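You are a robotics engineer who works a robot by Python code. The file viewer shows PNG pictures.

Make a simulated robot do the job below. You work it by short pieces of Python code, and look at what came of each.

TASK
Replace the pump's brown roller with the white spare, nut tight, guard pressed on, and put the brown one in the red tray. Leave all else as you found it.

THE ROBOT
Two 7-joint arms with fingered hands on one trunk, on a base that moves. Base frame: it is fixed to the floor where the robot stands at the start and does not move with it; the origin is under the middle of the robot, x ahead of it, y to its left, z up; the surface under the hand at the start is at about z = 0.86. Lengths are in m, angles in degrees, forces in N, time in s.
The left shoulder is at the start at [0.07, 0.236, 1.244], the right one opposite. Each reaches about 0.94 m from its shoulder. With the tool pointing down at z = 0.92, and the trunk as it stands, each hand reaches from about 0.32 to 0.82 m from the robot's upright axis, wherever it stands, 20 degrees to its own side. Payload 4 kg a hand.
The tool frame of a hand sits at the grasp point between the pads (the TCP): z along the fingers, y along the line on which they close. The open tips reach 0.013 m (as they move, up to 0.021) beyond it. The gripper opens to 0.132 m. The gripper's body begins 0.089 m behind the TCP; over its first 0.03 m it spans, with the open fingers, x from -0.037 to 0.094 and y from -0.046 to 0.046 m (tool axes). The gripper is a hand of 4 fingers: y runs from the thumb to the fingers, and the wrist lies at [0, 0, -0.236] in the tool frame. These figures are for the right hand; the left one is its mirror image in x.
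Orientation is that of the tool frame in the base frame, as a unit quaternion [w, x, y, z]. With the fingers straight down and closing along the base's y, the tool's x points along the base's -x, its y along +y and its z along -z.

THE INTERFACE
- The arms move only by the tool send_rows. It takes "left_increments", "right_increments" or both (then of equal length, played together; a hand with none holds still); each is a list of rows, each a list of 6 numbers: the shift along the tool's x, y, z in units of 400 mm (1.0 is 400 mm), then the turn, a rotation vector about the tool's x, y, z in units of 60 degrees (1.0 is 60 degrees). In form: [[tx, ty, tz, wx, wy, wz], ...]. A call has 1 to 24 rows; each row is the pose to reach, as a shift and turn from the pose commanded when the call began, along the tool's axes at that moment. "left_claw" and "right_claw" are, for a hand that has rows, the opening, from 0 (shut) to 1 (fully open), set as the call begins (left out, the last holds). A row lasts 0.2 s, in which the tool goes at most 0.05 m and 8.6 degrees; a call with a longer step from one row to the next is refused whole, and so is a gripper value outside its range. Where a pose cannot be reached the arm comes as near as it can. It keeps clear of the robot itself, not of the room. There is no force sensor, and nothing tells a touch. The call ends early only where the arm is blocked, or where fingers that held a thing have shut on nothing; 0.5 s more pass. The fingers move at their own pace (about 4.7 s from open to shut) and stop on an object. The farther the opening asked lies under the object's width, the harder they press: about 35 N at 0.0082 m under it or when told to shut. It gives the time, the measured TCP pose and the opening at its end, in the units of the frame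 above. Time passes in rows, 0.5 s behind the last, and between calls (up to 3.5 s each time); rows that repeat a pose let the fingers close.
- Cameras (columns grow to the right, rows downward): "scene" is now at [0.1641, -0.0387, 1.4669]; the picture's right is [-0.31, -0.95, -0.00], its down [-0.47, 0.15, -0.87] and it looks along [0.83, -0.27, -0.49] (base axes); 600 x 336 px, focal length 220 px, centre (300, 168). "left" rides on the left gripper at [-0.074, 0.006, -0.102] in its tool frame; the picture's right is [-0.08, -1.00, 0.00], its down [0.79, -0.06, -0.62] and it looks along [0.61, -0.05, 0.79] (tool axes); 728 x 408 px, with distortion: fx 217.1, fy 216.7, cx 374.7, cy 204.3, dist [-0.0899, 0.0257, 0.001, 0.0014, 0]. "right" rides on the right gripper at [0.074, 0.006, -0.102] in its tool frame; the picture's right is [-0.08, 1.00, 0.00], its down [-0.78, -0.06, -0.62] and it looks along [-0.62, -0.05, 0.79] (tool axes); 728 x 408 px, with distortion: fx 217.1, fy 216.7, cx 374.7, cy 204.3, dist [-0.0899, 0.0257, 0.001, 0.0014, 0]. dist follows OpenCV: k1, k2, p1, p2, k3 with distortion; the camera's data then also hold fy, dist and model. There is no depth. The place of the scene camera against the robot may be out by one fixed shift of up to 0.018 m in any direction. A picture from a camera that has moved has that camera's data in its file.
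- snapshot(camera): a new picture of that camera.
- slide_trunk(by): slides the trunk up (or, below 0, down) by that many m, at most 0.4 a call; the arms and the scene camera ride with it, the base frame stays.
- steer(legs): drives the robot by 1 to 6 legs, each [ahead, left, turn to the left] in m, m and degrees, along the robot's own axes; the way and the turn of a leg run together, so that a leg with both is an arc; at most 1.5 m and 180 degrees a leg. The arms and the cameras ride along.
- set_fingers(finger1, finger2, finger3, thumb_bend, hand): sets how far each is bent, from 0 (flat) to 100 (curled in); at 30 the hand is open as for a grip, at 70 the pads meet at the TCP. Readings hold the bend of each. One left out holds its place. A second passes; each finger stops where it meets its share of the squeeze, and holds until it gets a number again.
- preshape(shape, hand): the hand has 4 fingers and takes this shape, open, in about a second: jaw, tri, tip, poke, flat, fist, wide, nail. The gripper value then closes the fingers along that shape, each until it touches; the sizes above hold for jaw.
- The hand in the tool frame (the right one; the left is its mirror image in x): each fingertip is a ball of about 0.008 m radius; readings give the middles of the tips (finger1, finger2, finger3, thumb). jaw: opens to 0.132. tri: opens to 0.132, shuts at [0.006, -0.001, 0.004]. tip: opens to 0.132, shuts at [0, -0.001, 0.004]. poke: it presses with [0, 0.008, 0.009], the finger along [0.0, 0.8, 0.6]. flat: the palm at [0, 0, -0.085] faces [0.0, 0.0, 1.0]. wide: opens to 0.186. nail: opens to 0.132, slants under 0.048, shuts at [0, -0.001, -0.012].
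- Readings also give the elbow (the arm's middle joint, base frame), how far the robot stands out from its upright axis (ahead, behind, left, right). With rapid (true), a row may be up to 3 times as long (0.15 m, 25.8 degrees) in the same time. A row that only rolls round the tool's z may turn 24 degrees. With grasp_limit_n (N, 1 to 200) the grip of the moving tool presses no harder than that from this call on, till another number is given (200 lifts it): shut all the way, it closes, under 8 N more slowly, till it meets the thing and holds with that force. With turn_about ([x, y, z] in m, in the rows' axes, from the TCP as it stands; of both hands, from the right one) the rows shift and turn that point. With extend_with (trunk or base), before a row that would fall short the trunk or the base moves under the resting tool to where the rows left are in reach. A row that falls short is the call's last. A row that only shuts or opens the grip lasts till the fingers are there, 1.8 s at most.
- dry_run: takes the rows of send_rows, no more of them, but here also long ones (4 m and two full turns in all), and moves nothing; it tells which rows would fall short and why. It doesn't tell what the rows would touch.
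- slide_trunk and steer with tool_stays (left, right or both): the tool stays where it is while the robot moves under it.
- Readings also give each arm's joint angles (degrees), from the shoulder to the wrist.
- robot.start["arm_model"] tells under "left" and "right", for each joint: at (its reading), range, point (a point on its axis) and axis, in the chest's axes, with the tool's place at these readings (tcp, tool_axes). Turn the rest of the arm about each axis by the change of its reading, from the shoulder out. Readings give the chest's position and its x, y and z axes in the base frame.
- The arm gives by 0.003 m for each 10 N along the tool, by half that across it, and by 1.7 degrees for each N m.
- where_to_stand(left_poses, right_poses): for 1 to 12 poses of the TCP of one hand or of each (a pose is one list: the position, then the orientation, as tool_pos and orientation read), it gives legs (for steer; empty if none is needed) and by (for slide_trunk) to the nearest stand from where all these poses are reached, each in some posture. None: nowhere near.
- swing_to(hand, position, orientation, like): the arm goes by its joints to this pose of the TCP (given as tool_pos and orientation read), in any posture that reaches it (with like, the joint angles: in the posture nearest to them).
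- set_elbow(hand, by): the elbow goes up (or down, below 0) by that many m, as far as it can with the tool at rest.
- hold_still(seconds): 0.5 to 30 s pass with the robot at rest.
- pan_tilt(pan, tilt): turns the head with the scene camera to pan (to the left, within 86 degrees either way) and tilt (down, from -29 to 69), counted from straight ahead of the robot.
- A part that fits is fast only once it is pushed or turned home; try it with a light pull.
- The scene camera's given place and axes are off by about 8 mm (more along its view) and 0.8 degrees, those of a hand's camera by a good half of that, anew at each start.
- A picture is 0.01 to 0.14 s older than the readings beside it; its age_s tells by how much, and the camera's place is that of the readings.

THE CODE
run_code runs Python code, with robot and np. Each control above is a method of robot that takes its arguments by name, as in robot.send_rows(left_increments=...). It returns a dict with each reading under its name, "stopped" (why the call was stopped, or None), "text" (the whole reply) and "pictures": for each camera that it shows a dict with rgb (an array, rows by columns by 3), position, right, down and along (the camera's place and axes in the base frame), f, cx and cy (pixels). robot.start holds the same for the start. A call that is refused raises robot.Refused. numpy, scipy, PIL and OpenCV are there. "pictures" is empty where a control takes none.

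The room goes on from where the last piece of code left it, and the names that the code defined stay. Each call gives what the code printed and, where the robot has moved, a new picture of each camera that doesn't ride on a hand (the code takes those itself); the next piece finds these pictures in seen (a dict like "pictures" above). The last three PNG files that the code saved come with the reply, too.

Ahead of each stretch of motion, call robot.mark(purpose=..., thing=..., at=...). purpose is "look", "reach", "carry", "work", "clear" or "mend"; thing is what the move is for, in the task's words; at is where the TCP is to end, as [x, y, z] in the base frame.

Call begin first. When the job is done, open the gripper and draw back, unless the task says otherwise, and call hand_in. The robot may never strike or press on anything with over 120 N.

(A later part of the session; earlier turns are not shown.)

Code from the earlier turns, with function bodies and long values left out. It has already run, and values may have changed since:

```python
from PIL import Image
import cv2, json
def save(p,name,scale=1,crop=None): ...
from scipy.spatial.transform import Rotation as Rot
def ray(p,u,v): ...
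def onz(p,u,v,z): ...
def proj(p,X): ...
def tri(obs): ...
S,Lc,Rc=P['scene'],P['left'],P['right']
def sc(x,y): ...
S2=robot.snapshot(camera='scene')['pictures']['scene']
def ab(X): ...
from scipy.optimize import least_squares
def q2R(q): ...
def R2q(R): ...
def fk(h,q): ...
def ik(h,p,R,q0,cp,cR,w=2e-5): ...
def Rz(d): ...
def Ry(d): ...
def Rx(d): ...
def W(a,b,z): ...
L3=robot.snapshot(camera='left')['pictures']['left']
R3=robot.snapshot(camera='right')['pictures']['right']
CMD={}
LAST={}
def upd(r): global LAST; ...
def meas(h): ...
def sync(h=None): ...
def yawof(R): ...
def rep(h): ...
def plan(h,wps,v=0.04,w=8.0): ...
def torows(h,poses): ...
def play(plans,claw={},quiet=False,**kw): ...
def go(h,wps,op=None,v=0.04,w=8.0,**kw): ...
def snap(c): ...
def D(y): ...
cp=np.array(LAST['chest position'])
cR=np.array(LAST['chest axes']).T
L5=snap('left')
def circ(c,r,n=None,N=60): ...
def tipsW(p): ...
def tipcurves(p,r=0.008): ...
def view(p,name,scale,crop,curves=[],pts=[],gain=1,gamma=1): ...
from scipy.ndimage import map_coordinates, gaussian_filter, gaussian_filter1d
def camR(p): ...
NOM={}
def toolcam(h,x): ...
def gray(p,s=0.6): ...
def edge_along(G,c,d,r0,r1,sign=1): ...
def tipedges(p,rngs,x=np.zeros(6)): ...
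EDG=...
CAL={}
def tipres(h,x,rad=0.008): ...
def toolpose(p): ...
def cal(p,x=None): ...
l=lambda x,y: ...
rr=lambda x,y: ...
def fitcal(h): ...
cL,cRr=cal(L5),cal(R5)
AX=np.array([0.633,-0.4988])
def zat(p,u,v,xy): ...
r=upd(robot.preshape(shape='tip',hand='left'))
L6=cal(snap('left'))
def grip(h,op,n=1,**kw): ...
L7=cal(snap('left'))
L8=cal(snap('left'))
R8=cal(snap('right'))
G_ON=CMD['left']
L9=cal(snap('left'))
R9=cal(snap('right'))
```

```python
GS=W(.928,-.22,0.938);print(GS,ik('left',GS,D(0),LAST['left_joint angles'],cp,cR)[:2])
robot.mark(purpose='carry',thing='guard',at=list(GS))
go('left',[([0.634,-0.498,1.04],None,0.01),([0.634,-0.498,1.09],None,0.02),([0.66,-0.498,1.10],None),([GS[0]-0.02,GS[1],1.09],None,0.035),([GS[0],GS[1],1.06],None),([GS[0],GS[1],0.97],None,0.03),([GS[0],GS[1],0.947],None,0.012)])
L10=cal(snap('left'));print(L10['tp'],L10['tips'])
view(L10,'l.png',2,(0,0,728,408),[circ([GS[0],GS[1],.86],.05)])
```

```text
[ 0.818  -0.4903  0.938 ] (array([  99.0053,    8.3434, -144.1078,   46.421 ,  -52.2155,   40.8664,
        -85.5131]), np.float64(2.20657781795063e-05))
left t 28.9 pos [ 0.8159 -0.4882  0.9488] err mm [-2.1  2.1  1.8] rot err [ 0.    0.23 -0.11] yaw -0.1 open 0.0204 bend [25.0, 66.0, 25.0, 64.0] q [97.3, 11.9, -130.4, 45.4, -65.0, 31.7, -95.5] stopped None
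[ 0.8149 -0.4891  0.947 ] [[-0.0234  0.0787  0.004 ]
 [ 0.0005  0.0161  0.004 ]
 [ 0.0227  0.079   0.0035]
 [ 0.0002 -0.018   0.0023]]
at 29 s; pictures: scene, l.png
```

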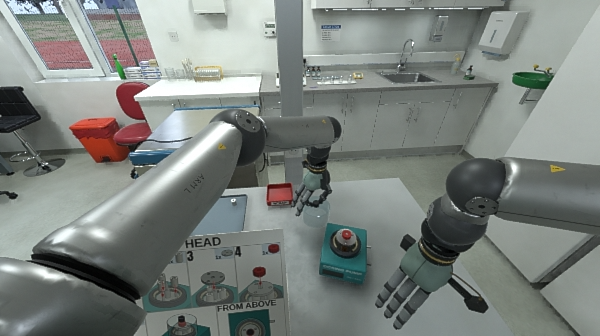

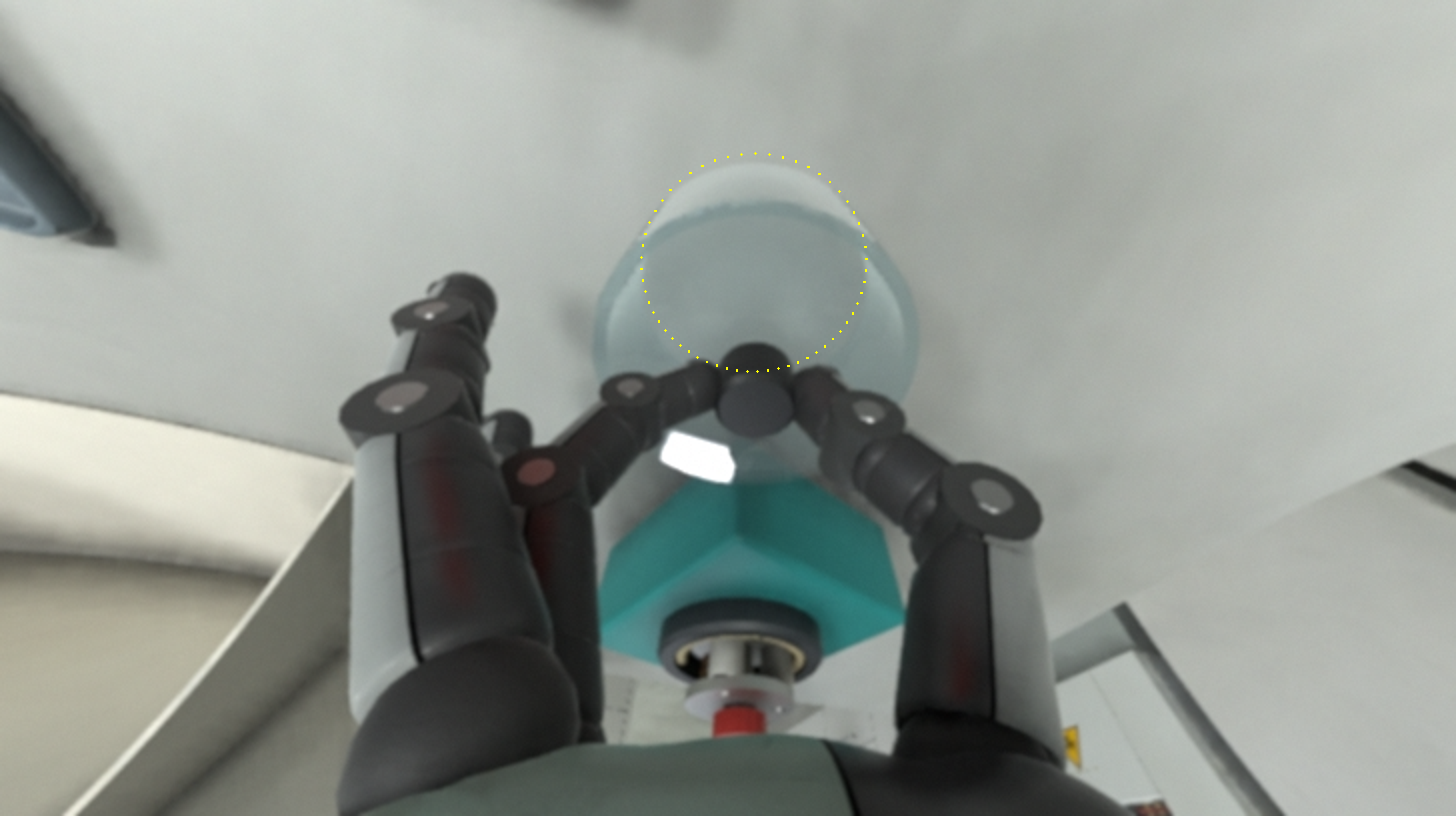

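```python
h2=lambda p,x,y:(p,x/2-.5,y/2-.5)
cL3,cR3,cRc,cLc=cal(L3),cal(R3),cal(Rc),cal(Lc)
print('table corner',tri([h2(cL3,1069,205),h2(cR3,931,284),h2(L10,1122,601)]))
print('stand corner',tri([h2(cL3,392,195),h2(cL,492,158)]))
print('stand corner2',tri([h2(L10,352,474),h2(cL,492,158),h2(cL3,392,195)]))
view(L10,'l.png',10,(310,280,430,380),[circ([*AX,.931],.046),circ([*AX,.945],.046),circ([*AX,.971],.029),circ([*AX,.966],.029),circ([*AX,.971],.012)],gamma=.8)
view(L8,'l2.png',6,(260,70,500,260),[circ([.6335,-.498,.931],.049),circ([.6335,-.498,.995],.049),circ([.6335,-.498,.971],.029),circ([.6335,-.498,.971],.013),circ([.6335,-.498,.985],.013)],gamma=.7)
R10=cal(snap('right'))
view(R10,'r.png',10,(335,250,435,355),gamma=.7)
```

```text
table corner (array([ 0.3128, -0.8249,  0.8163]), [0.1208, 0.0862, 0.1934])
stand corner (array([ 0.6556, -0.313 ,  0.8521]), [0.0001, 0.0001])
stand corner2 (array([ 0.6675, -0.2903,  0.8546]), [0.0457, 0.0249, 0.0215])
at 29 s; pictures: l.png, l2.png, r.png
```

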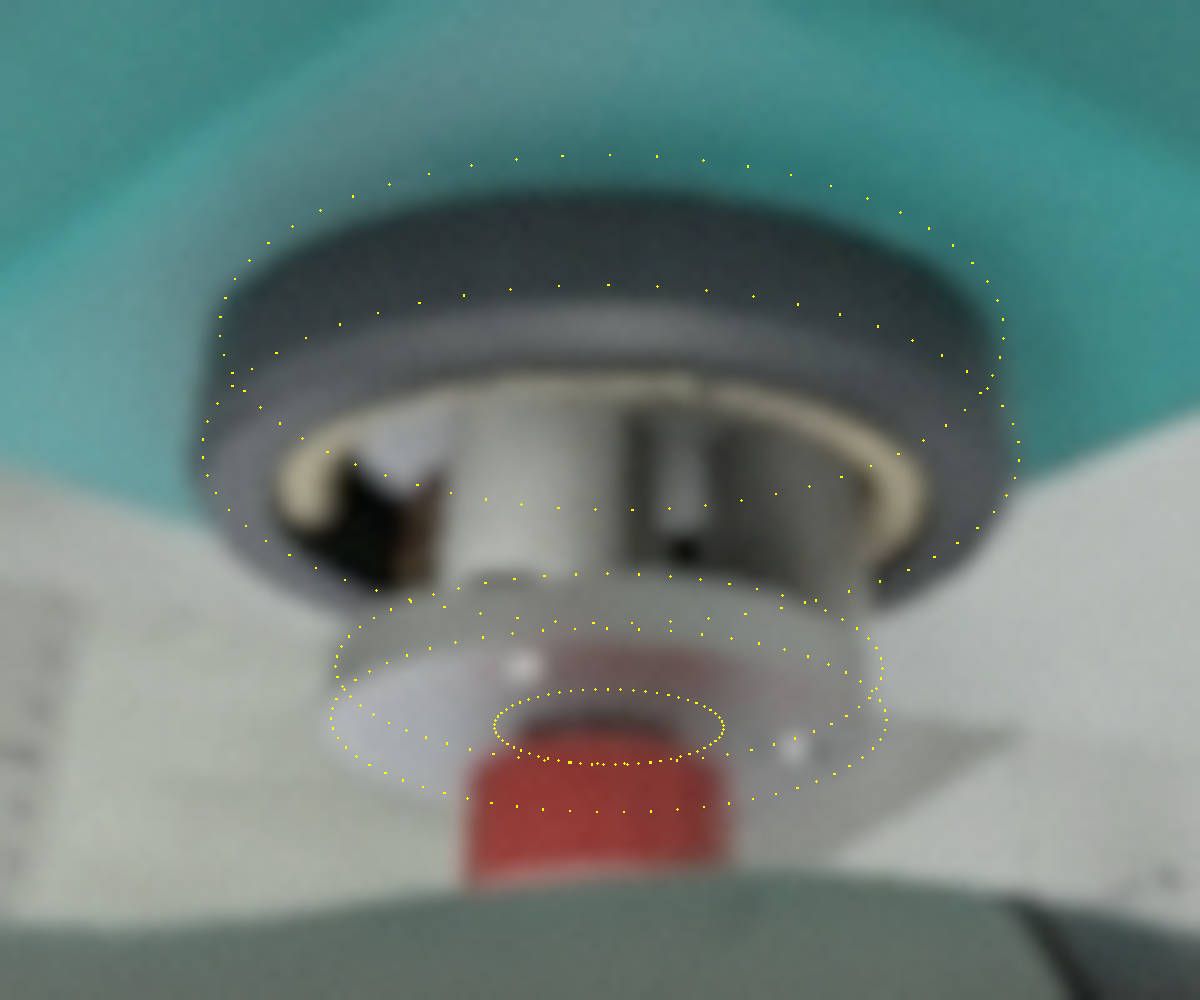

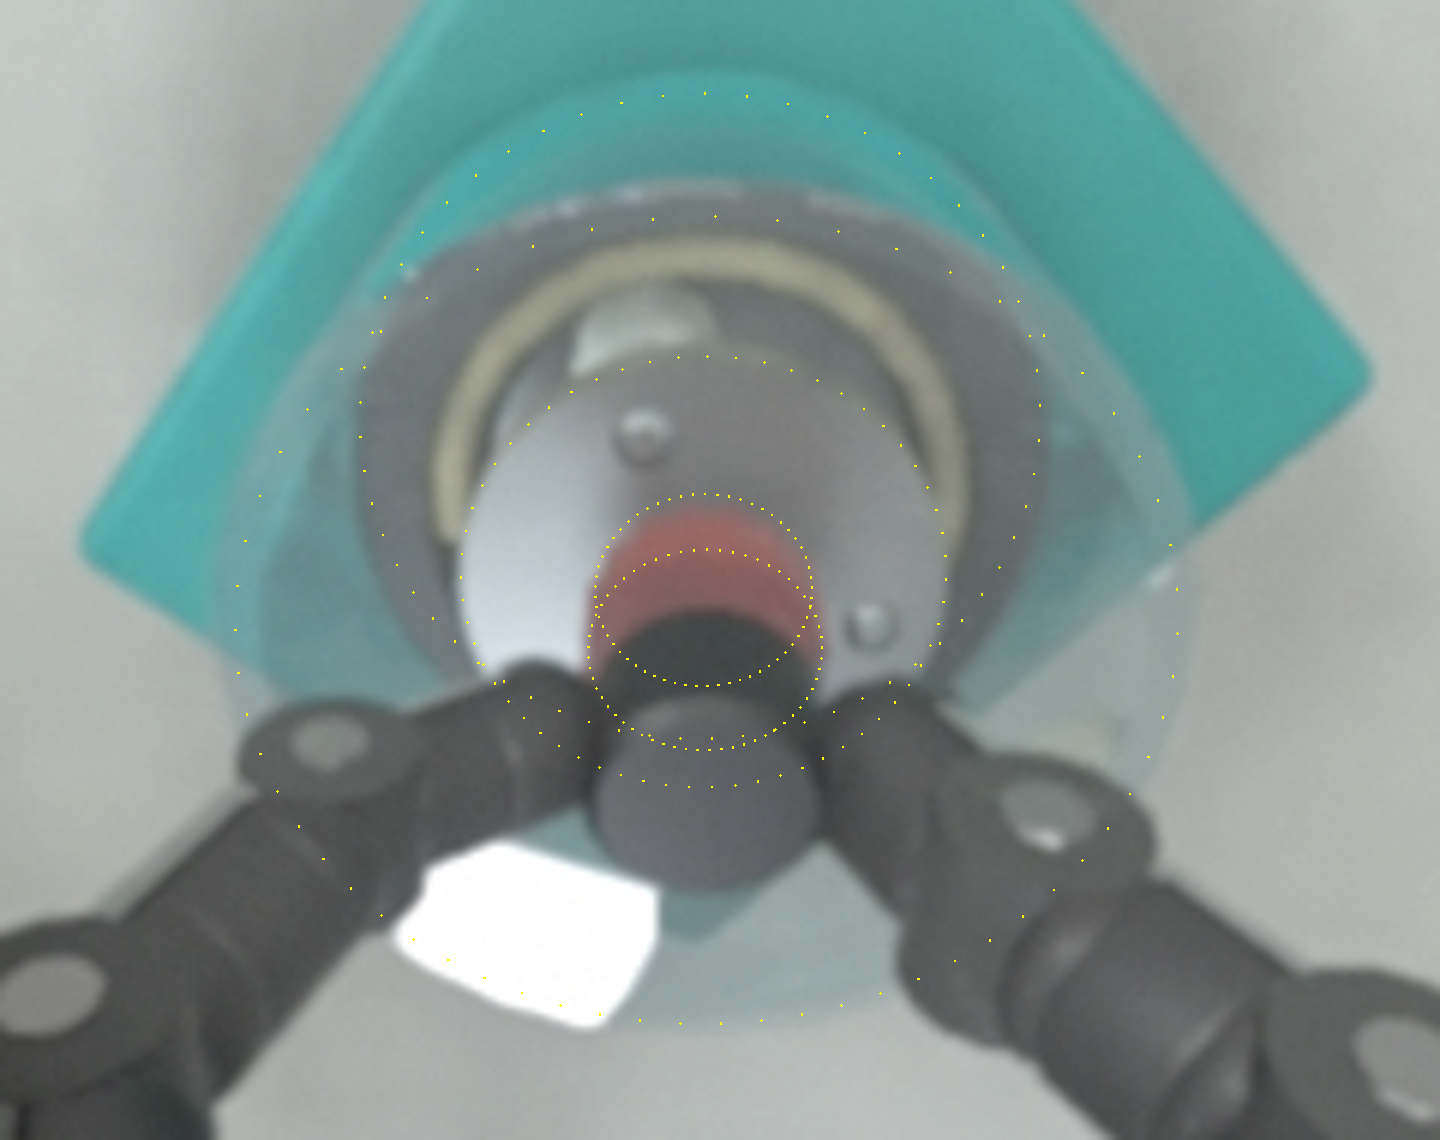

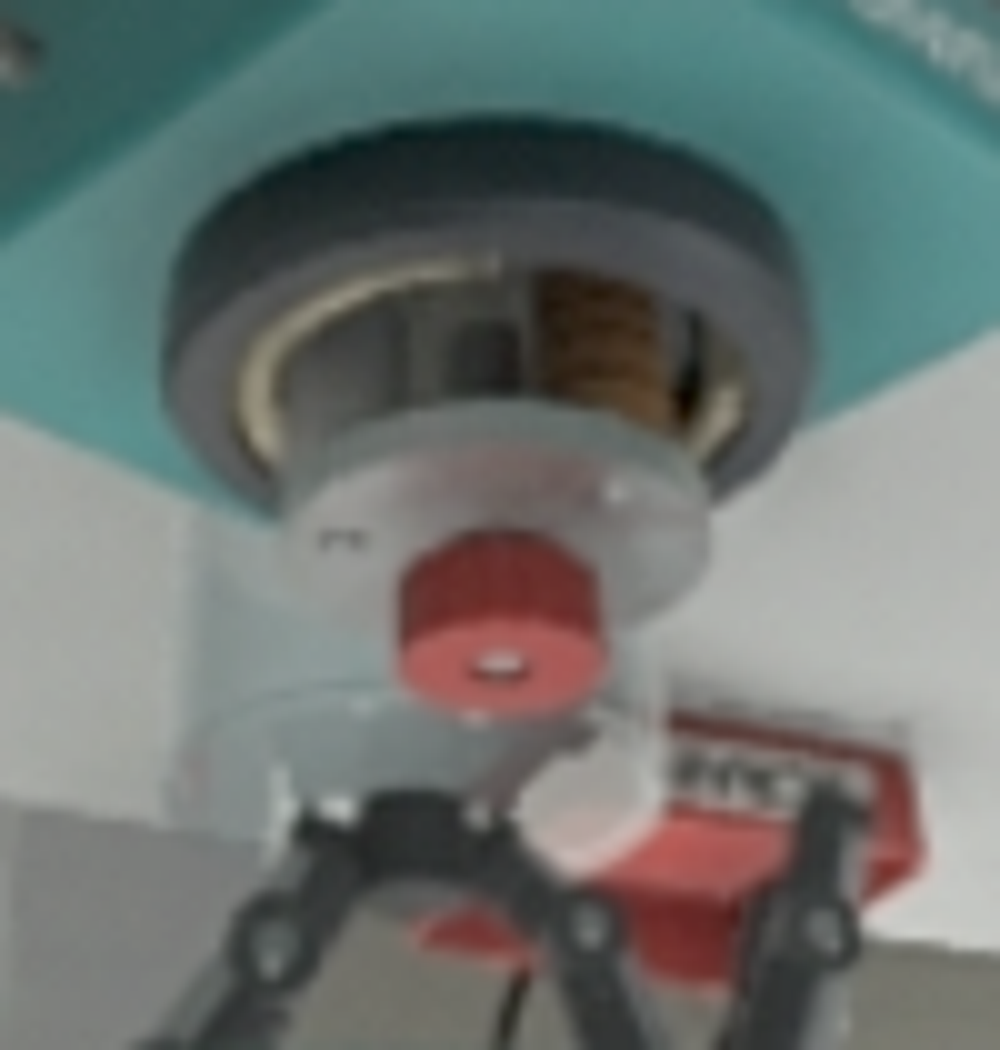

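```python
print('table corner',tri([h2(cL3,1069,205),h2(cR3,931,284),(S2,1195/2.5-.5,353/2.5-.5)]),tri([h2(cLc,1020,253),h2(cRr,1130,349),h2(cRc,1045,283)]))
go('left',[([GS[0],GS[1],0.936],None,0.003)])
L11=cal(snap('left'));print(L11['tp'],L11['tips'][[1,3]])
def side(ims,name):
    w=sum(i.width for i in ims);o=Image.new('RGB',(w,max(i.height for i in ims)));x=0
    for i in ims: o.paste(i,(x,0));x+=i.width
    o.save(name)
def shift(p,q,box,mode=cv2.MOTION_TRANSLATION,m=8):
    a=gray(p).astype(np.float32)[box[1]:box[3],box[0]:box[2]];b=gray(q).astype(np.float32)[box[1]-m:box[3]+m,box[0]-m:box[2]+m]
    c=cv2.matchTemplate(b,a,cv2.TM_CCOEFF_NORMED);_,mx,_,loc=cv2.minMaxLoc(c)
    M=np.array([[1,0,loc[0]],[0,1,loc[1]]],np.float32)
    try: cc,M=cv2.findTransformECC(a,b,M,mode,(3,100,1e-6),None,1)
    except cv2.error: cc=mx
    return (M[:,2]-m).round(2),round(cc,3)
print(shift(L10,L11,(358,168,398,222)),shift(L10,L11,(330,75,430,120)),shift(L8,L10,(358,185,398,222)))
side([view(p,None,4,(280,60,480,260)) for p in (L10,L11)],'l.png')
```

```text
table corner (array([ 0.2248, -0.7572,  0.8628]), [0.0016, 0.0049, 0.0057]) (array([ 0.4704, -0.2607,  0.8638]), [0.0012, 0.002, 0.0009])
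left t 30.0 pos [ 0.8176 -0.4872  0.9358] err mm [-0.4  3.1 -0.2] rot err [ 0.    0.23 -0.11] yaw -0.1 open 0.0204 bend [25.0, 66.0, 25.0, 64.0] q [96.1, 11.6, -130.7, 44.4, -64.1, 31.6, -95.5] stopped None
[ 0.8164 -0.4872  0.9354] [[ 0.0005  0.0161  0.004 ]
 [ 0.0002 -0.018   0.0023]]
(array([ 0.04, -0.14], dtype=float32), 0.997) (array([-0.23,  0.05], dtype=float32), 0.993) (array([-4.69,  5.34], dtype=float32), 0.936)
at 30 s; pictures: scene, l.png
```

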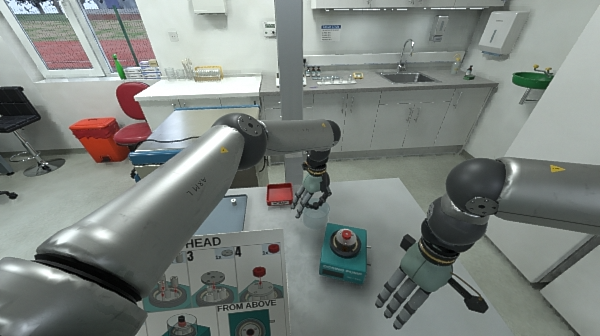

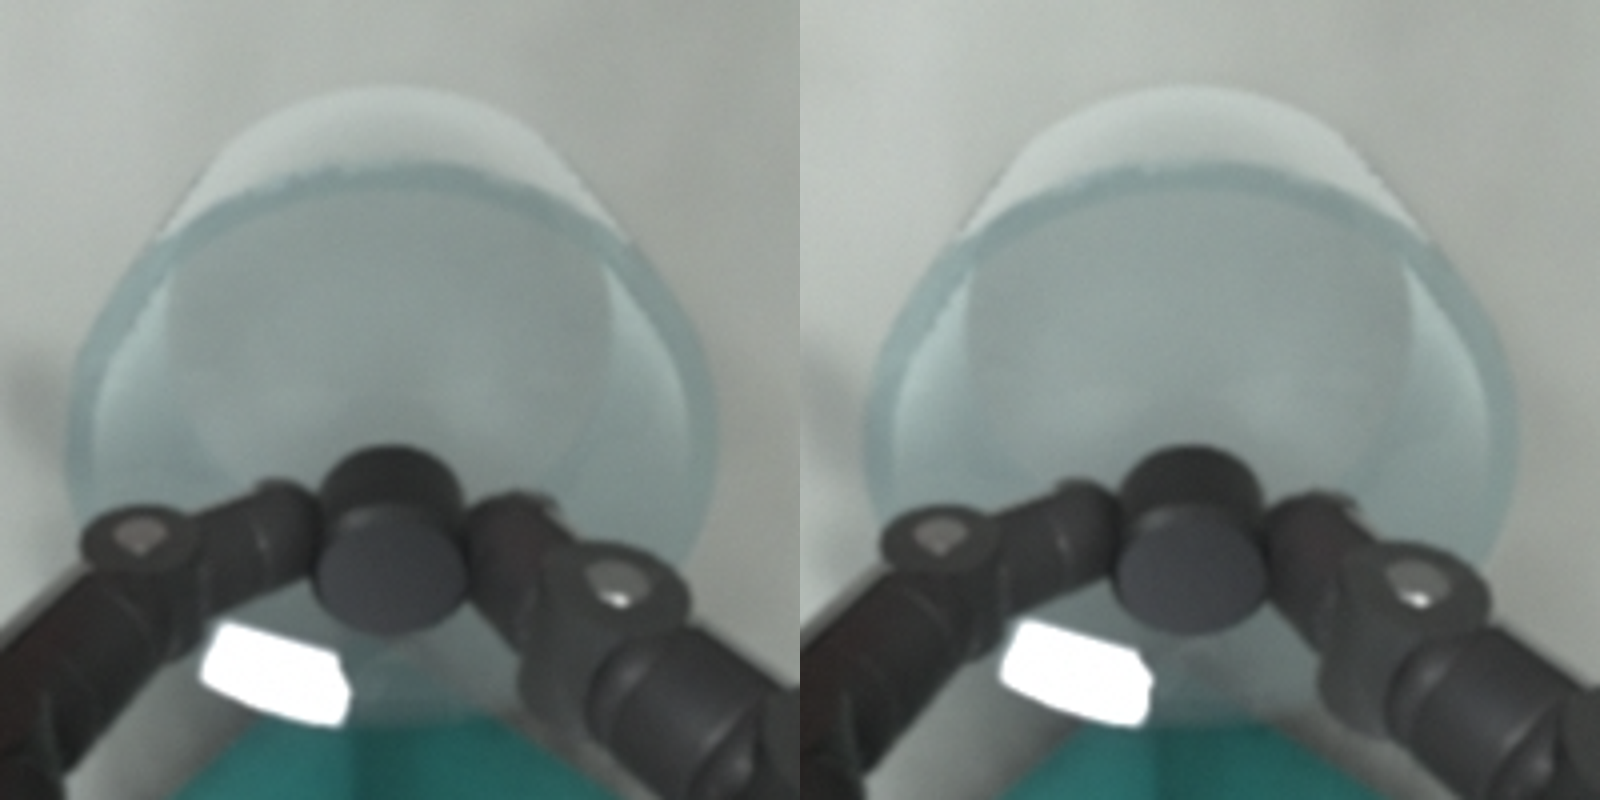

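```python
go('left',[([GS[0],GS[1],0.9335],None,0.003)])
L12=cal(snap('left'));print(L12['tp'],L12['tips'][[1,3]])
print('knob',shift(L11,L12,(358,168,398,222)),'pump',shift(L11,L12,(330,290,410,350)),'pump10-11',shift(L10,L11,(330,290,410,345),m=12))
robot.mark(purpose='clear',thing='guard',at=[GS[0],GS[1],1.03])
grip('left',0.045)
L13=cal(snap('left'));print(L13['tp'],L13['tips'][[1,3]])
print('guard',shift(L12,L13,(330,75,430,120)),'pump',shift(L12,L13,(330,290,410,350)))
side([view(p,None,4,(280,60,480,260)) for p in (L12,L13)],'l.png')
```

```text
left t 30.3 pos [ 0.8163 -0.4884  0.9343] err mm [-1.7  1.9  0.8] rot err [ 0.    0.23 -0.11] yaw -0.1 open 0.0204 bend [25.0, 66.0, 25.0, 64.0] q [95.9, 11.5, -130.8, 44.1, -64.0, 31.7, -95.5] stopped None
[ 0.816  -0.4877  0.9353] [[ 0.0005  0.0161  0.004 ]
 [ 0.0002 -0.018   0.0023]]
knob (array([-0.01, -0.04], dtype=float32), 1.0) pump (array([-0.13,  1.26], dtype=float32), 0.995) pump10-11 (array([ 0.37, 10.41], dtype=float32), 0.977)
left t 32.2 pos [ 0.8152 -0.4888  0.933 ] err mm [-2.8  1.5 -0.5] rot err [-0.11  0.23 -0.11] yaw -0.1 open 0.0322 bend [10.0, 69.0, 10.0, 59.0] q [95.7, 11.5, -130.7, 44.2, -63.8, 31.5, -95.4] stopped None
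[ 0.8179 -0.4873  0.9322] [[ 0.0005  0.0131  0.001 ]
 [-0.0003 -0.0228  0.0014]]
guard (array([ 5.3 , -0.53], dtype=float32), 0.992) pump (array([-0.12,  1.52], dtype=float32), 0.996)
at 32 s; pictures: scene, l.png
```

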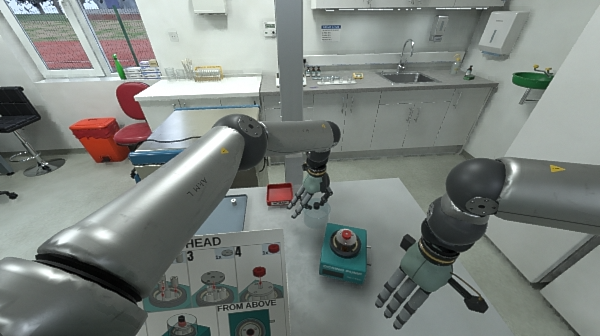

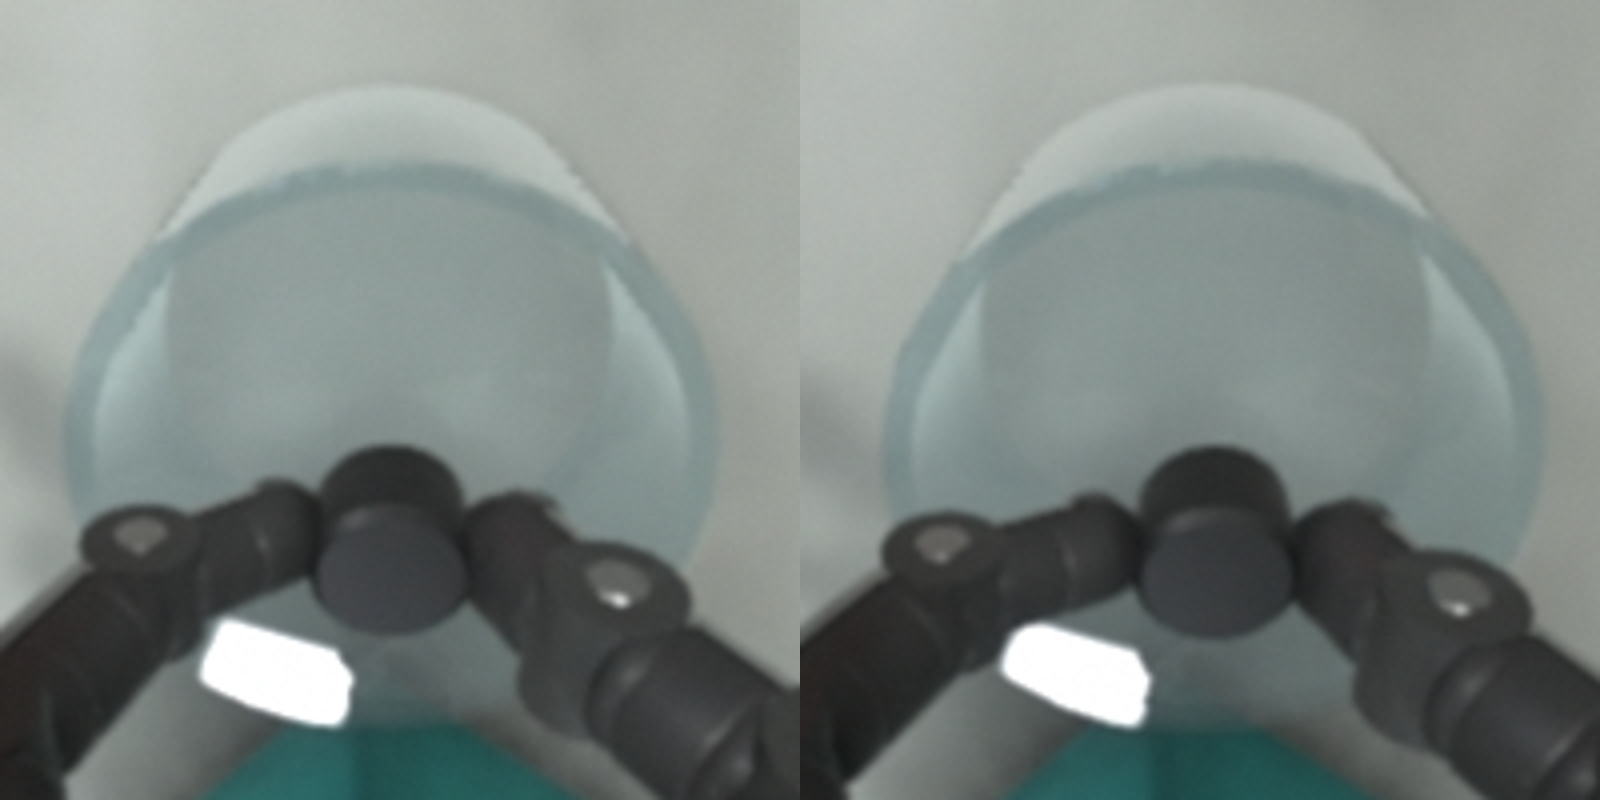

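```python
L14=cal(snap('left'));print(L14['tp'],L14['age_s'])
print(robot.snapshot(camera='left')['text'],robot.snapshot(camera='left')['taken'])
print('guard',shift(L12,L14,(330,75,430,120)),'pump',shift(L12,L14,(330,290,410,350)))
side([view(p,None,4,(280,60,480,260)) for p in (L13,L14)],'l.png')
print(LAST['text'])
```

```text
[ 0.8179 -0.4888  0.9346] 0.096
taken 
guard (array([ 5.53, -0.46], dtype=float32), 0.992) pump (array([0.05, 1.08], dtype=float32), 0.997)
t: 32.2
left_tool_pos: [0.8152, -0.4888, 0.933]
left_orientation: [-0.002, 0.001, 1.0, -0.001]
left_opening: 0.0322
left_shape: tip
left_bend: [10.0, 69.0, 10.0, 59.0]
left_fingertips: [[-0.023, 0.0927, -0.0045], [0.0005, 0.0131, 0.001], [0.0239, 0.0929, -0.0043], [-0.0003, -0.0228, 0.0014]]
left_joint angles: [95.7, 11.5, -130.7, 44.2, -63.8, 31.5, -95.4]
left_elbow: [0.6584, -0.2455, 1.3309]
right_tool_pos: [0.4312, -0.5294, 1.0106]
right_orientation: [0.001, -0.087, 0.996, 0.002]
right_opening: 0.1319
right_shape: jaw
right_bend: [30.0, 30.0, 30.0, 30.0]
right_fingertips: [[0.0226, 0.0742, 0.0049], [-0.0005, 0.0738, 0.0052], [-0.0229, 0.0742, 0.0044], [0.0007, -0.0746, 0.0039]]
right_joint angles: [106.7, 23.4, -108.6, 112.0, -73.2, 9.8, 31.1]
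right_elbow: [0.1845, -0.6608, 1.4003]
left joints allow a turn about the tool's z of: [90.0, -300.0]
trunk travel left (down, up): [-0.792, 0.148]
robot x, y, heading: [0.1701, -0.1359, -46.3]
stands out: [0.772, 0.288, 0.365, 0.416]
chest position: [0.171, -0.1439, 1.3137]
chest axes: [[0.6896, -0.7242, -0.0044], [0.7242, 0.6896, -0.0003], [0.0032, -0.003, 1.0]]
head pan, tilt: [24.1, 36.1]
at 32 s; pictures: l.png
```

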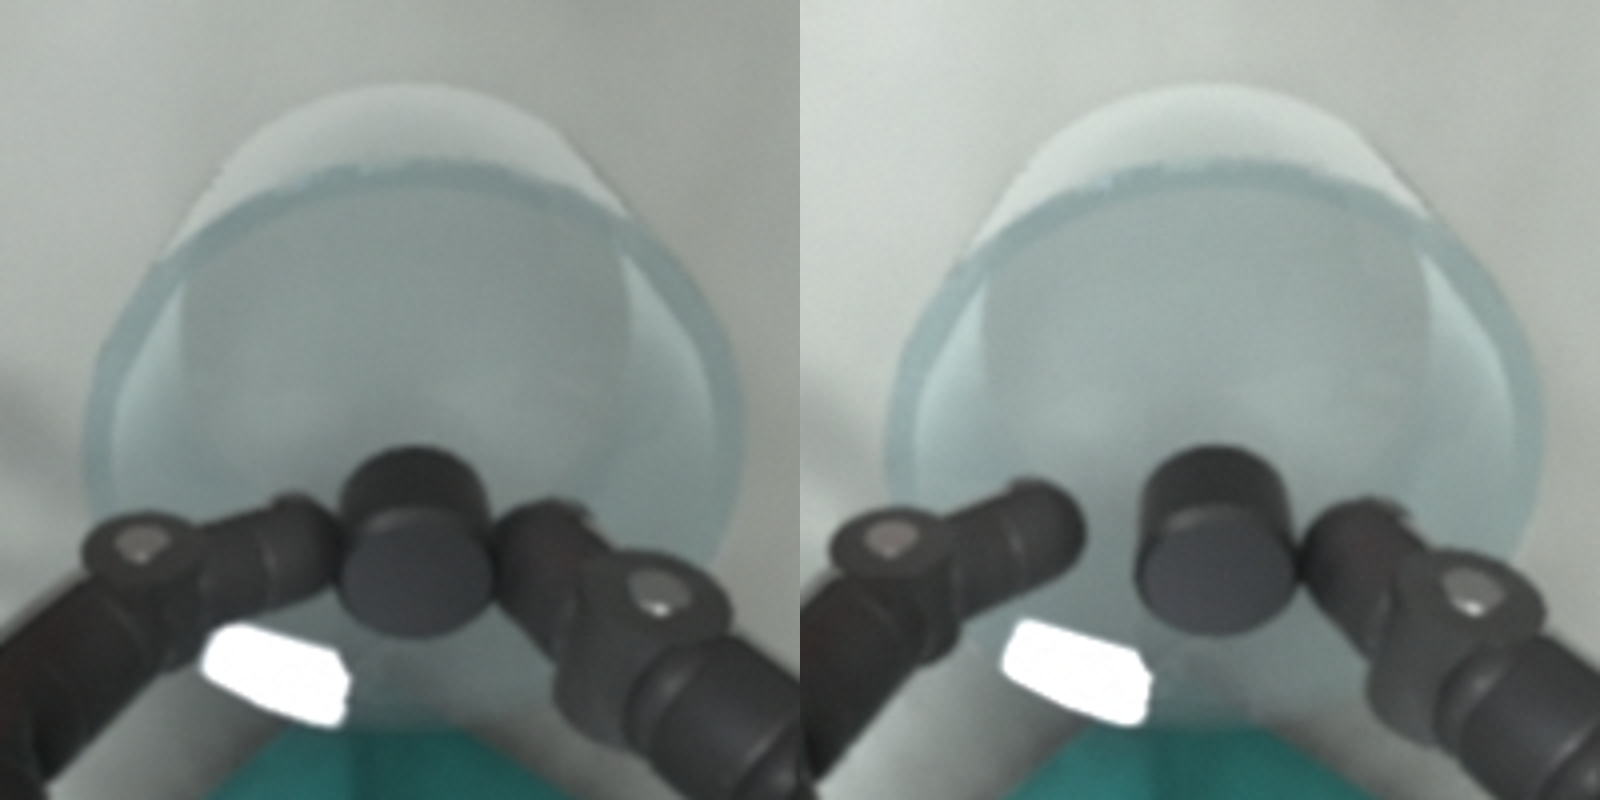

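```python
go('left',[([GS[0],GS[1]-0.003,0.936],None,0.002),([GS[0],GS[1]-0.003,0.96],None,0.008)],op=0.055)
L15=cal(snap('left'));print(L15['tp'],L15['tips'][[1,3]])
robot.mark(purpose='reach',thing='nut',at=[0.634,-0.498,0.986])
go('left',[([GS[0]-0.01,GS[1]-0.003,1.0],D(-8)),([0.75,-0.497,1.04],D(-24)),([0.634,-0.498,1.04],D(-64)),([0.634,-0.498,1.02],D(-88))])
```

```text
left t 33.9 pos [ 0.817  -0.4905  0.9603] err mm [-1.   2.8  0.3] rot err [ 0.    0.23 -0.11] yaw -0.1 open 0.0513 bend [1.0, 54.0, 1.0, 55.0] q [98.3, 11.3, -130.9, 44.6, -65.9, 33.1, -96.0] stopped None
[ 0.8162 -0.4905  0.9602] [[-0.0005  0.0343  0.0048]
 [ 0.0006 -0.0353  0.0048]]
left t 37.2 pos [ 0.6318 -0.4954  1.0205] err mm [-2.2  2.6  0.5] rot err [ 0.08  0.24 -0.06] yaw -88.1 open 0.0538 bend [1.0, 54.0, 1.0, 53.0] q [115.7, 12.8, -127.7, 88.5, -59.0, 25.7, -147.2] stopped None
at 37 s; pictures: scene
```

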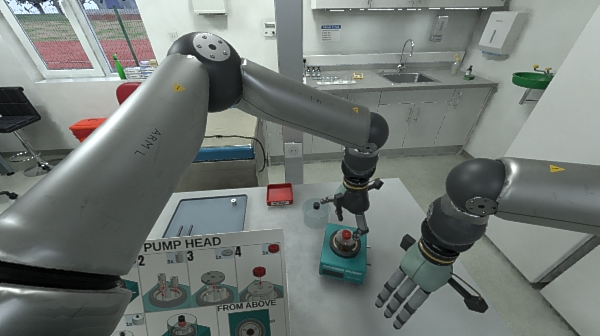

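```python
L16=cal(snap('left'));print(L16['tp'],L16['tips'][[1,3]],[l_ for l_ in LAST['text'].split('\n') if 'allow' in l_])
AX=np.array([.6335,-.498])
view(L16,'l.png',6,(250,50,500,250),tipcurves(L16)+[circ([*AX,.972],.029),circ([*AX,.972],.013),circ([*AX,.985],.013)],gamma=.8)
view(L15,'l2.png',4,(250,50,500,250),tipcurves(L15))
```

```text
[ 0.6324 -0.4964  1.0189] [[-0.0003  0.0356  0.0051]
 [ 0.0007 -0.0372  0.0033]] ["left joints allow a turn about the tool's z of: [30.0, -330.0]"]
at 37 s; pictures: l.png, l2.png
```

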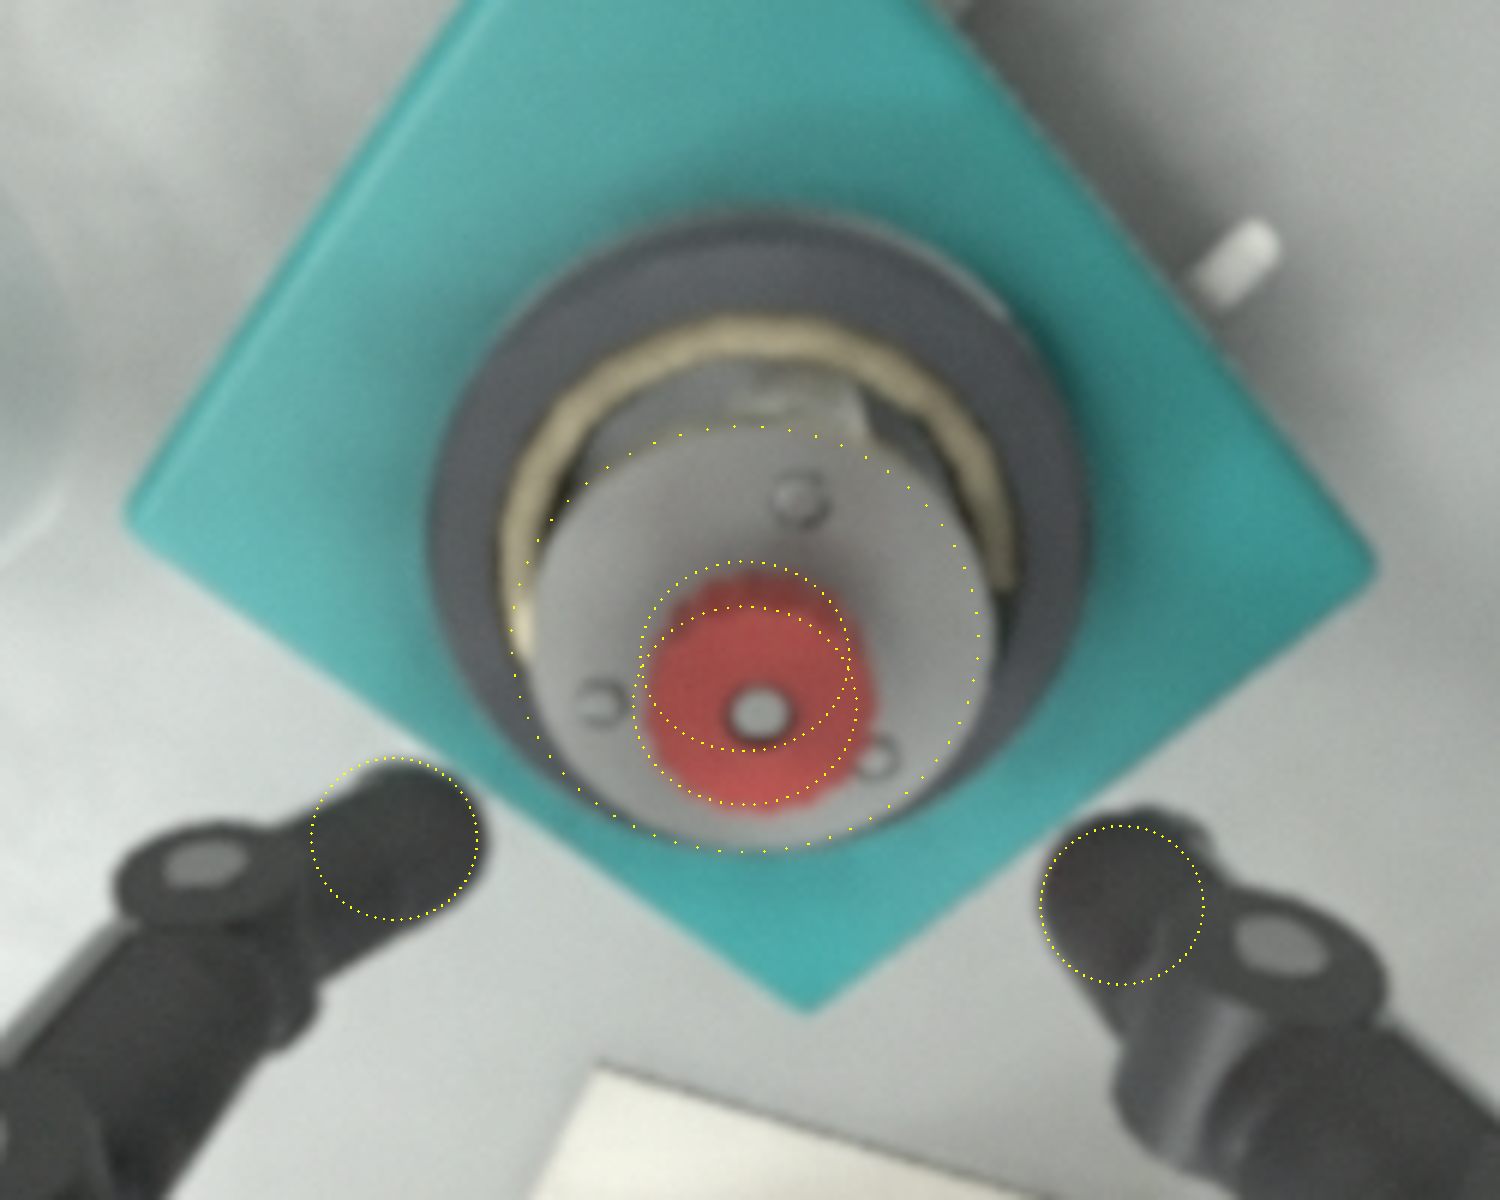

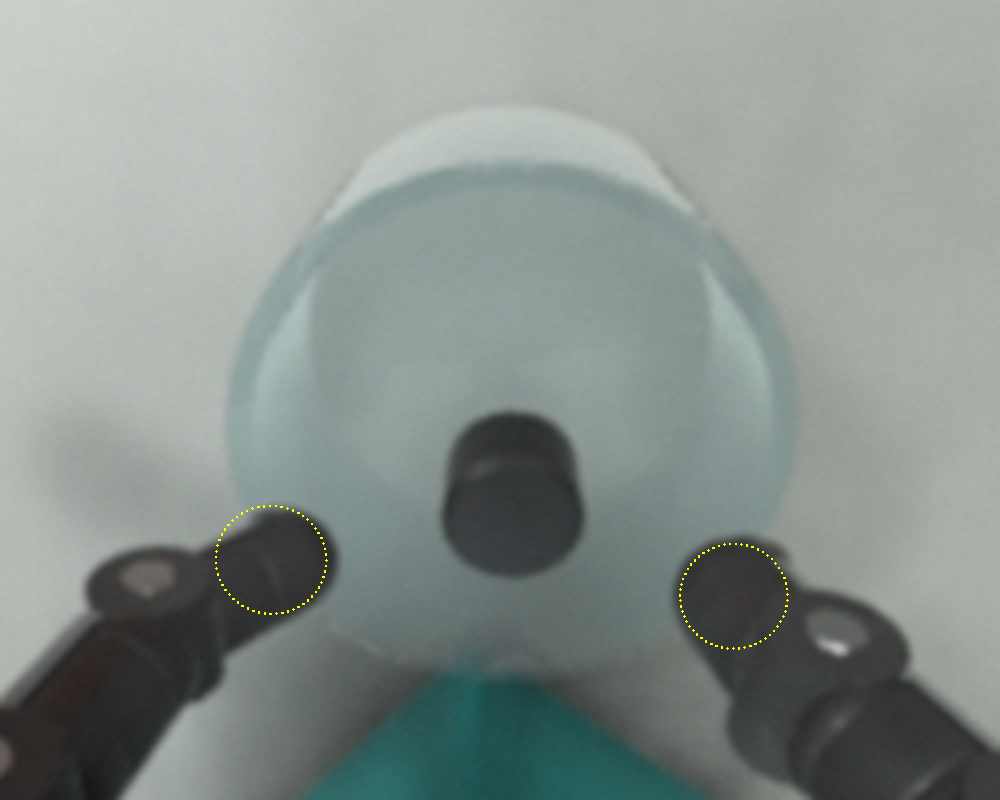

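```python
Kmat=np.array([[217.1,0,374.7],[0,216.7,204.3],[0,0,1]]);DIST=np.array(Lc['dist'])
def und(uv):
    xy=cv2.undistortPointsIter(np.asarray(uv,float).reshape(-1,1,2),Kmat,DIST,None,None,(3,100,1e-10))[:,0]
    d=np.c_[xy,np.ones(len(xy))];return d/np.linalg.norm(d,axis=1,keepdims=True)
def campose(p,x,dp=np.zeros(6)):
    t,R=NOM[p['cam']];Rt=Rot.from_rotvec(dp[3:6]).as_matrix()@p['tR']
    return p['tp']+dp[:3]+Rt@(t+R@x[:3]),Rt@R@Rot.from_rotvec(x[3:6]).as_matrix()
def boxres(o,d,B):
    cx,cy,yaw,hw,hl,zt,zb,rad=B
    Rb=Rot.from_rotvec([0,0,yaw]).as_matrix();ol=(o-[cx,cy,(zt+zb)/2])@Rb;dl=d@Rb
    hs=np.array([hw,hl,(zt-zb)/2])-rad;out=[]
    for k in range(3):
        n=np.cross(dl,np.eye(3)[k]);n/=np.linalg.norm(n,axis=1,keepdims=True)
        out.append(abs(n@ol)-abs(n)@hs)
    out=np.sort(np.array(out),0)
    return out[2]-rad,out[2]-out[1]
def boxedges(p,B,step=3):
    a=gaussian_filter(np.asarray(p['rgb']).astype(float),(0.6,0.6,0));ch=(a[...,1]+a[...,2])/2-a[...,0];sat=ch/(a[...,1]+10)
    m=(sat>0.2).astype(np.uint8);cs,_=cv2.findContours(m,cv2.RETR_LIST,cv2.CHAIN_APPROX_NONE)
    uv=np.concatenate([c[::step,0] for c in cs if len(c)>20]).astype(float)
    uv=uv[(uv[:,0]>7)&(uv[:,0]<720)&(uv[:,1]>7)&(uv[:,1]<400)]
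    o,R=campose(p,CAL[p['cam']]);res,cr=boxres(o,und(uv)@R.T,B);uv=uv[(abs(res)<0.005)&(cr>0.006)]
    f=lambda q:boxres(o,und(q)@R.T,B)[0];g=np.c_[f(uv+[.5,0])-f(uv-[.5,0]),f(uv+[0,.5])-f(uv-[0,.5])];g/=np.linalg.norm(g,axis=1,keepdims=True)
    out=[];ts=np.arange(-5,5.01,.25)
    for q,n in zip(uv,g):
        co=[q[1]+n[1]*ts,q[0]+n[0]*ts];v=map_coordinates(a[...,0],co,order=1);s=map_coordinates(sat,co,order=1)
        lo,hi=v[8:12].mean(),v[-6:].mean()
        if hi-lo<25 or s[-4:].mean()>0.1 or s[:8].mean()<0.25 or v[-8:].std()>6: continue
        mid=(lo+hi)/2;i=np.where((v[:-1]<mid)&(v[1:]>=mid))[0]
        if len(i)!=1: continue
        i=i[0];out.append(q+n*(ts[i]+.25*(mid-v[i])/(v[i+1]-v[i])))
    return np.array(out)
B0=np.array([0.6333,-0.498,np.radians(-37),0.075,0.0625,0.933,0.873,0.003])
pk=lambda x0,y0,s:(lambda x,y:(x0+x/s-.5,y0+y/s-.5))
f5,f6,f8,f16,f10,fr=pk(300,50,7),pk(220,20,4),pk(260,70,6),pk(250,50,6),pk(310,280,10),pk(335,250,10)
OBS=[(cL,{'A':f5(461,415),'B':f5(650,582)}),(L6,{'A':f6(596,426),'B':f6(729,539)}),(L8,{'A':f8(644,439),'B':f8(871,624)}),(L9,{'A':f8(650,398),'B':f8(866,577),'S':f8(708,599)}),
     (L16,{'A':f16(602,702),'B':f16(801,500),'C':f16(873,757),'S':f16(760,713)}),(L10,{}),(cL3,{'C':(435/2-.5,61/2-.5)}),(R10,{'B':fr(345,545),'S':fr(503,665)}),(cRc,{}),(cR3,{})]
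BE={}
def bundle(OBS,B0,PT0,verbose=True):
    names=list(PT0);n=len(OBS)
    E=[];Pd=[]
    for p,o in OBS:
        E.append(und(boxedges(p,B0)));Pd.append({k:und([v])[0] for k,v in o.items()})
    TE={h:(np.array([t for t,q in EDG[h]]),und([q for t,q in EDG[h]])) for h in EDG}
    def unpack(x): return x[:8],{'left':x[8:14],'right':x[14:20]},dict(zip(names,x[20:20+3*len(names)].reshape(-1,3))),x[20+3*len(names):].reshape(-1,7)
    def f(x,show=False):
        B,C,PT,DP=unpack(x);out=[]
        for (p,_),e,pd,dp in zip(OBS,E,Pd,DP):
            o,R=campose(p,C[p['cam']],dp);dist=np.linalg.norm(o-[*B[:2],.93])
            res=boxres(o,e@R.T,B)[0]/dist*217-dp[6]*1000;out.append(res/0.7)
            pr=[]
            for k,d in pd.items():
                v=R.T@(PT[k]-o);v=(v/np.linalg.norm(v)-d)[:2]*217;out.append(v/0.3);pr.append(v.round(2))
            out+= [dp[:3]/0.0008,dp[3:6]/0.0012,dp[6:]/0.0003]
            if show: print(p['cam'],len(e),res.std().round(2),(dp*1000).round(1),pr)
        for h in C:
            t,R=NOM[h];o=t+R@C[h][:3];d=TE[h][1]@(R@Rot.from_rotvec(C[h][3:]).as_matrix()).T
            out+=[(np.linalg.norm(np.cross(TE[h][0]-o,d),axis=1)-.008)/0.0015,C[h][:3]/.003,C[h][3:]/.005]
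        out.append([(B[7]-.003)/.001])
        return np.concatenate(out)
    x0=np.r_[B0,CAL['left'],CAL['right'],np.concatenate([PT0[k] for k in names]),np.zeros(7*n)]
    s=least_squares(f,x0,x_scale=.001,loss='soft_l1',f_scale=1.5,max_nfev=30)
    f(s.x,verbose);B,C,PT,DP=unpack(s.x);sd=np.sqrt(np.diag(np.linalg.pinv(s.jac.T@s.jac)))
    print('B',B,np.degrees(B[2]));print({h:(C[h]*1000).round(2) for h in C},(sd[8:20]*1000).round(2));print(PT)
    return B,C,PT,DP
PT0={'A':np.array([.653,-.492,.972]),'B':np.array([.630,-.519,.972]),'C':np.array([.618,-.485,.972]),'S':np.array([.633,-.498,.985])}
for p in (L6,L16): EDG['left']+=tipedges(p,{1:(-40,90),3:(100,200)},CAL['left'])
import time;t0=time.time()
B,C,PT,DP=bundle(OBS,B0,PT0,False);CAL.update(C);B,C,PT,DP=bundle(OBS,B,PT);CAL.update(C);print(time.time()-t0)
```

```text
B [ 0.6321 -0.4974 -0.6408  0.0745  0.0645  0.9338  0.8642  0.0036] -36.7142434996265
{'left': array([-0.68, -1.05, -0.07,  0.4 ,  1.28, -0.73]), 'right': array([ 0.44, -0.57, -3.66,  1.65, -1.26,  1.26])} [0.33 0.41 0.57 2.49 2.06 2.06 0.48 0.51 0.71 2.76 1.97 1.97]
{'A': array([ 0.6514, -0.4891,  0.9721]), 'B': array([ 0.6298, -0.5182,  0.9721]), 'C': array([ 0.6156, -0.4848,  0.9717]), 'S': array([ 0.6324, -0.4974,  0.9859])}
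left 86 0.26 [-0.4  0.6 -0.3  0.3  0.  -0.1  0.2] [array([0.11, 0.13]), array([-0.08, -0.06])]
left 112 0.19 [ 0.1  0.2 -0.3  0.1  0.1 -0.1  0.1] [array([0.08, 0.06]), array([-0.14, -0.03])]
left 112 0.14 [-1.   0.1  0.5 -0.1  0.   0.1  0.1] [array([-0.13, -0.01]), array([0.07, 0.18])]
left 106 0.13 [-0.3 -1.2  0.4 -0.3  0.1  0.3  0. ] [array([ 0.02, -0.15]), array([-0.01, -0.08]), array([-0.14,  0.25])]
left 117 0.12 [ 0.2  0.4  0.5  0.2  0.4  0.3 -0.2] [array([0.01, 0.05]), array([-0.02, -0.02]), array([-0.03,  0.08]), array([-0.23, -0.1 ])]
left 53 0.26 [ 0.7 -0.2 -0.7  0.1 -0.2 -0.  -0.2] []
left 26 0.44 [ 1.1  0.2  0.3  0.4 -0.6 -0.2  0. ] [array([ 0.16, -0.09])]
right 38 0.22 [ 0.  -0.4 -0.   0.2 -0.  -0.2 -0.1] [array([-0.18, -0.02]), array([-0.12, -0.14])]
right 33 0.37 [-0.1 -0.  -0.1  0.   0.1 -0.1  0.1] []
right 45 0.15 [-0.1  0.  -0.1 -0.   0.2  0.   0. ] []
B [ 0.6321 -0.4974 -0.6398  0.0745  0.0645  0.9337  0.864   0.0034] -36.66016553470895
{'left': array([-0.72, -1.1 , -0.05,  0.1 ,  1.67, -1.49]), 'right': array([ 0.36, -0.56, -3.81,  2.03, -0.97,  1.34])} [0.33 0.41 0.57 2.49 2.04 2.03 0.45 0.51 0.71 2.72 1.8  1.7 ]
{'A': array([ 0.6514, -0.4892,  0.9721]), 'B': array([ 0.6298, -0.5182,  0.972 ]), 'C': array([ 0.6156, -0.4846,  0.9715]), 'S': array([ 0.6324, -0.4974,  0.9859])}
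4.359550952911377
at 37 s; pictures: none, as the robot has not moved
```

```python
AX=np.array([0.6323,-0.4974])
def locate(p,pts={},verbose=True):
    p=dict(p);dp=np.zeros(7);pd={k:und([v])[0] for k,v in pts.items()}
    uv=boxedges(p,B);e=und(uv)
    def f(dp,raw=False):
        o,R=campose(p,CAL[p['cam']],dp);res=boxres(o,e@R.T,B)[0]/np.linalg.norm(o-[*B[:2],.93])*217-dp[6]*1000
        if raw: return res
        out=[res/0.6,dp[:3]/0.001,dp[3:6]/0.0008,dp[6:]/0.00015]
        for k,d in pd.items():
            v=R.T@(PT[k]-o);out.append((v/np.linalg.norm(v)-d)[:2]*217/0.3)
        return np.concatenate(out)
    dp=least_squares(f,dp,x_scale=.001,loss='soft_l1',f_scale=1.5).x
    o,R=campose(p,CAL[p['cam']],dp);rms=f(dp,True).std()
    p['position']=o;p['right'],p['down'],p['along']=R.T;p['tp']=p['tp']+dp[:3];p['tR']=Rot.from_rotvec(dp[3:6]).as_matrix()@p['tR']
    if verbose: print('located',p['cam'],p['tp'],'-cmd mm',((p['tp']-CMD[p['cam']][0])*1000).round(1),'corr',(dp*1000).round(1),len(e),round(rms,2))
    return p
def look(h='left'): return locate(cal(snap(h)))
L16=locate(L16)
off=L16['tp']-CMD['left'][0]
CMD['left']=(CMD['left'][0]+np.array([-0.0012,0.0018,0]),CMD['left'][1])
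G_ON=(G_ON[0]+np.array([-0.0012,0.0018,0]),G_ON[1])
go('left',[([*AX,1.002],D(-105),0.006),([*AX,0.9865],D(-105),0.004)],op=0.038)
```

```text
located left [ 0.6325 -0.4961  1.0198] -cmd mm [-1.5  1.9 -0.2] corr [ 0.1  0.2  0.9  0.1 -0.   0.2 -0.1] 117 0.12
left t 39.3 pos [ 0.6313 -0.4959  0.987 ] err mm [-1.   1.5  0.5] rot err [ 0.06  0.48 -0.11] yaw -105.1 open 0.0374 bend [2.0, 59.0, 2.0, 59.0] q [113.6, 11.1, -131.6, 87.7, -53.7, 24.6, -162.5] stopped None
at 39 s; pictures: scene
```

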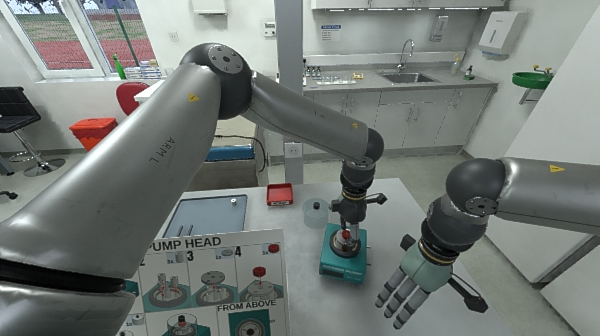

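```python
L17=look();print(L17['tips'][[1,3]])
R17=look('right')
NUTC=[circ([*AX,.972],.029),circ([*AX,.972],.013),circ([*AX,.986],.013)]
view(L17,'l.png',6,(260,70,500,260),tipcurves(L17)+NUTC,gamma=.8)
view(R17,'r.png',10,(325,270,445,360),gamma=.7)
```

```text
located left [ 0.632  -0.4975  0.9865] -cmd mm [-0.3 -0.1 -0. ] corr [ 0.3  0.4  1.4 -0.   0.   0.2 -0.1] 91 0.2
[[ 0.0001  0.0263  0.0054]
 [ 0.0003 -0.0284  0.0045]]
located right [ 0.4299 -0.5302  1.009 ] -cmd mm [-0.1 -0.2 -1. ] corr [-0.1 -0.5  0.2 -0.  -0.  -0.1 -0. ] 36 0.16
at 39 s; pictures: l.png, r.png
```

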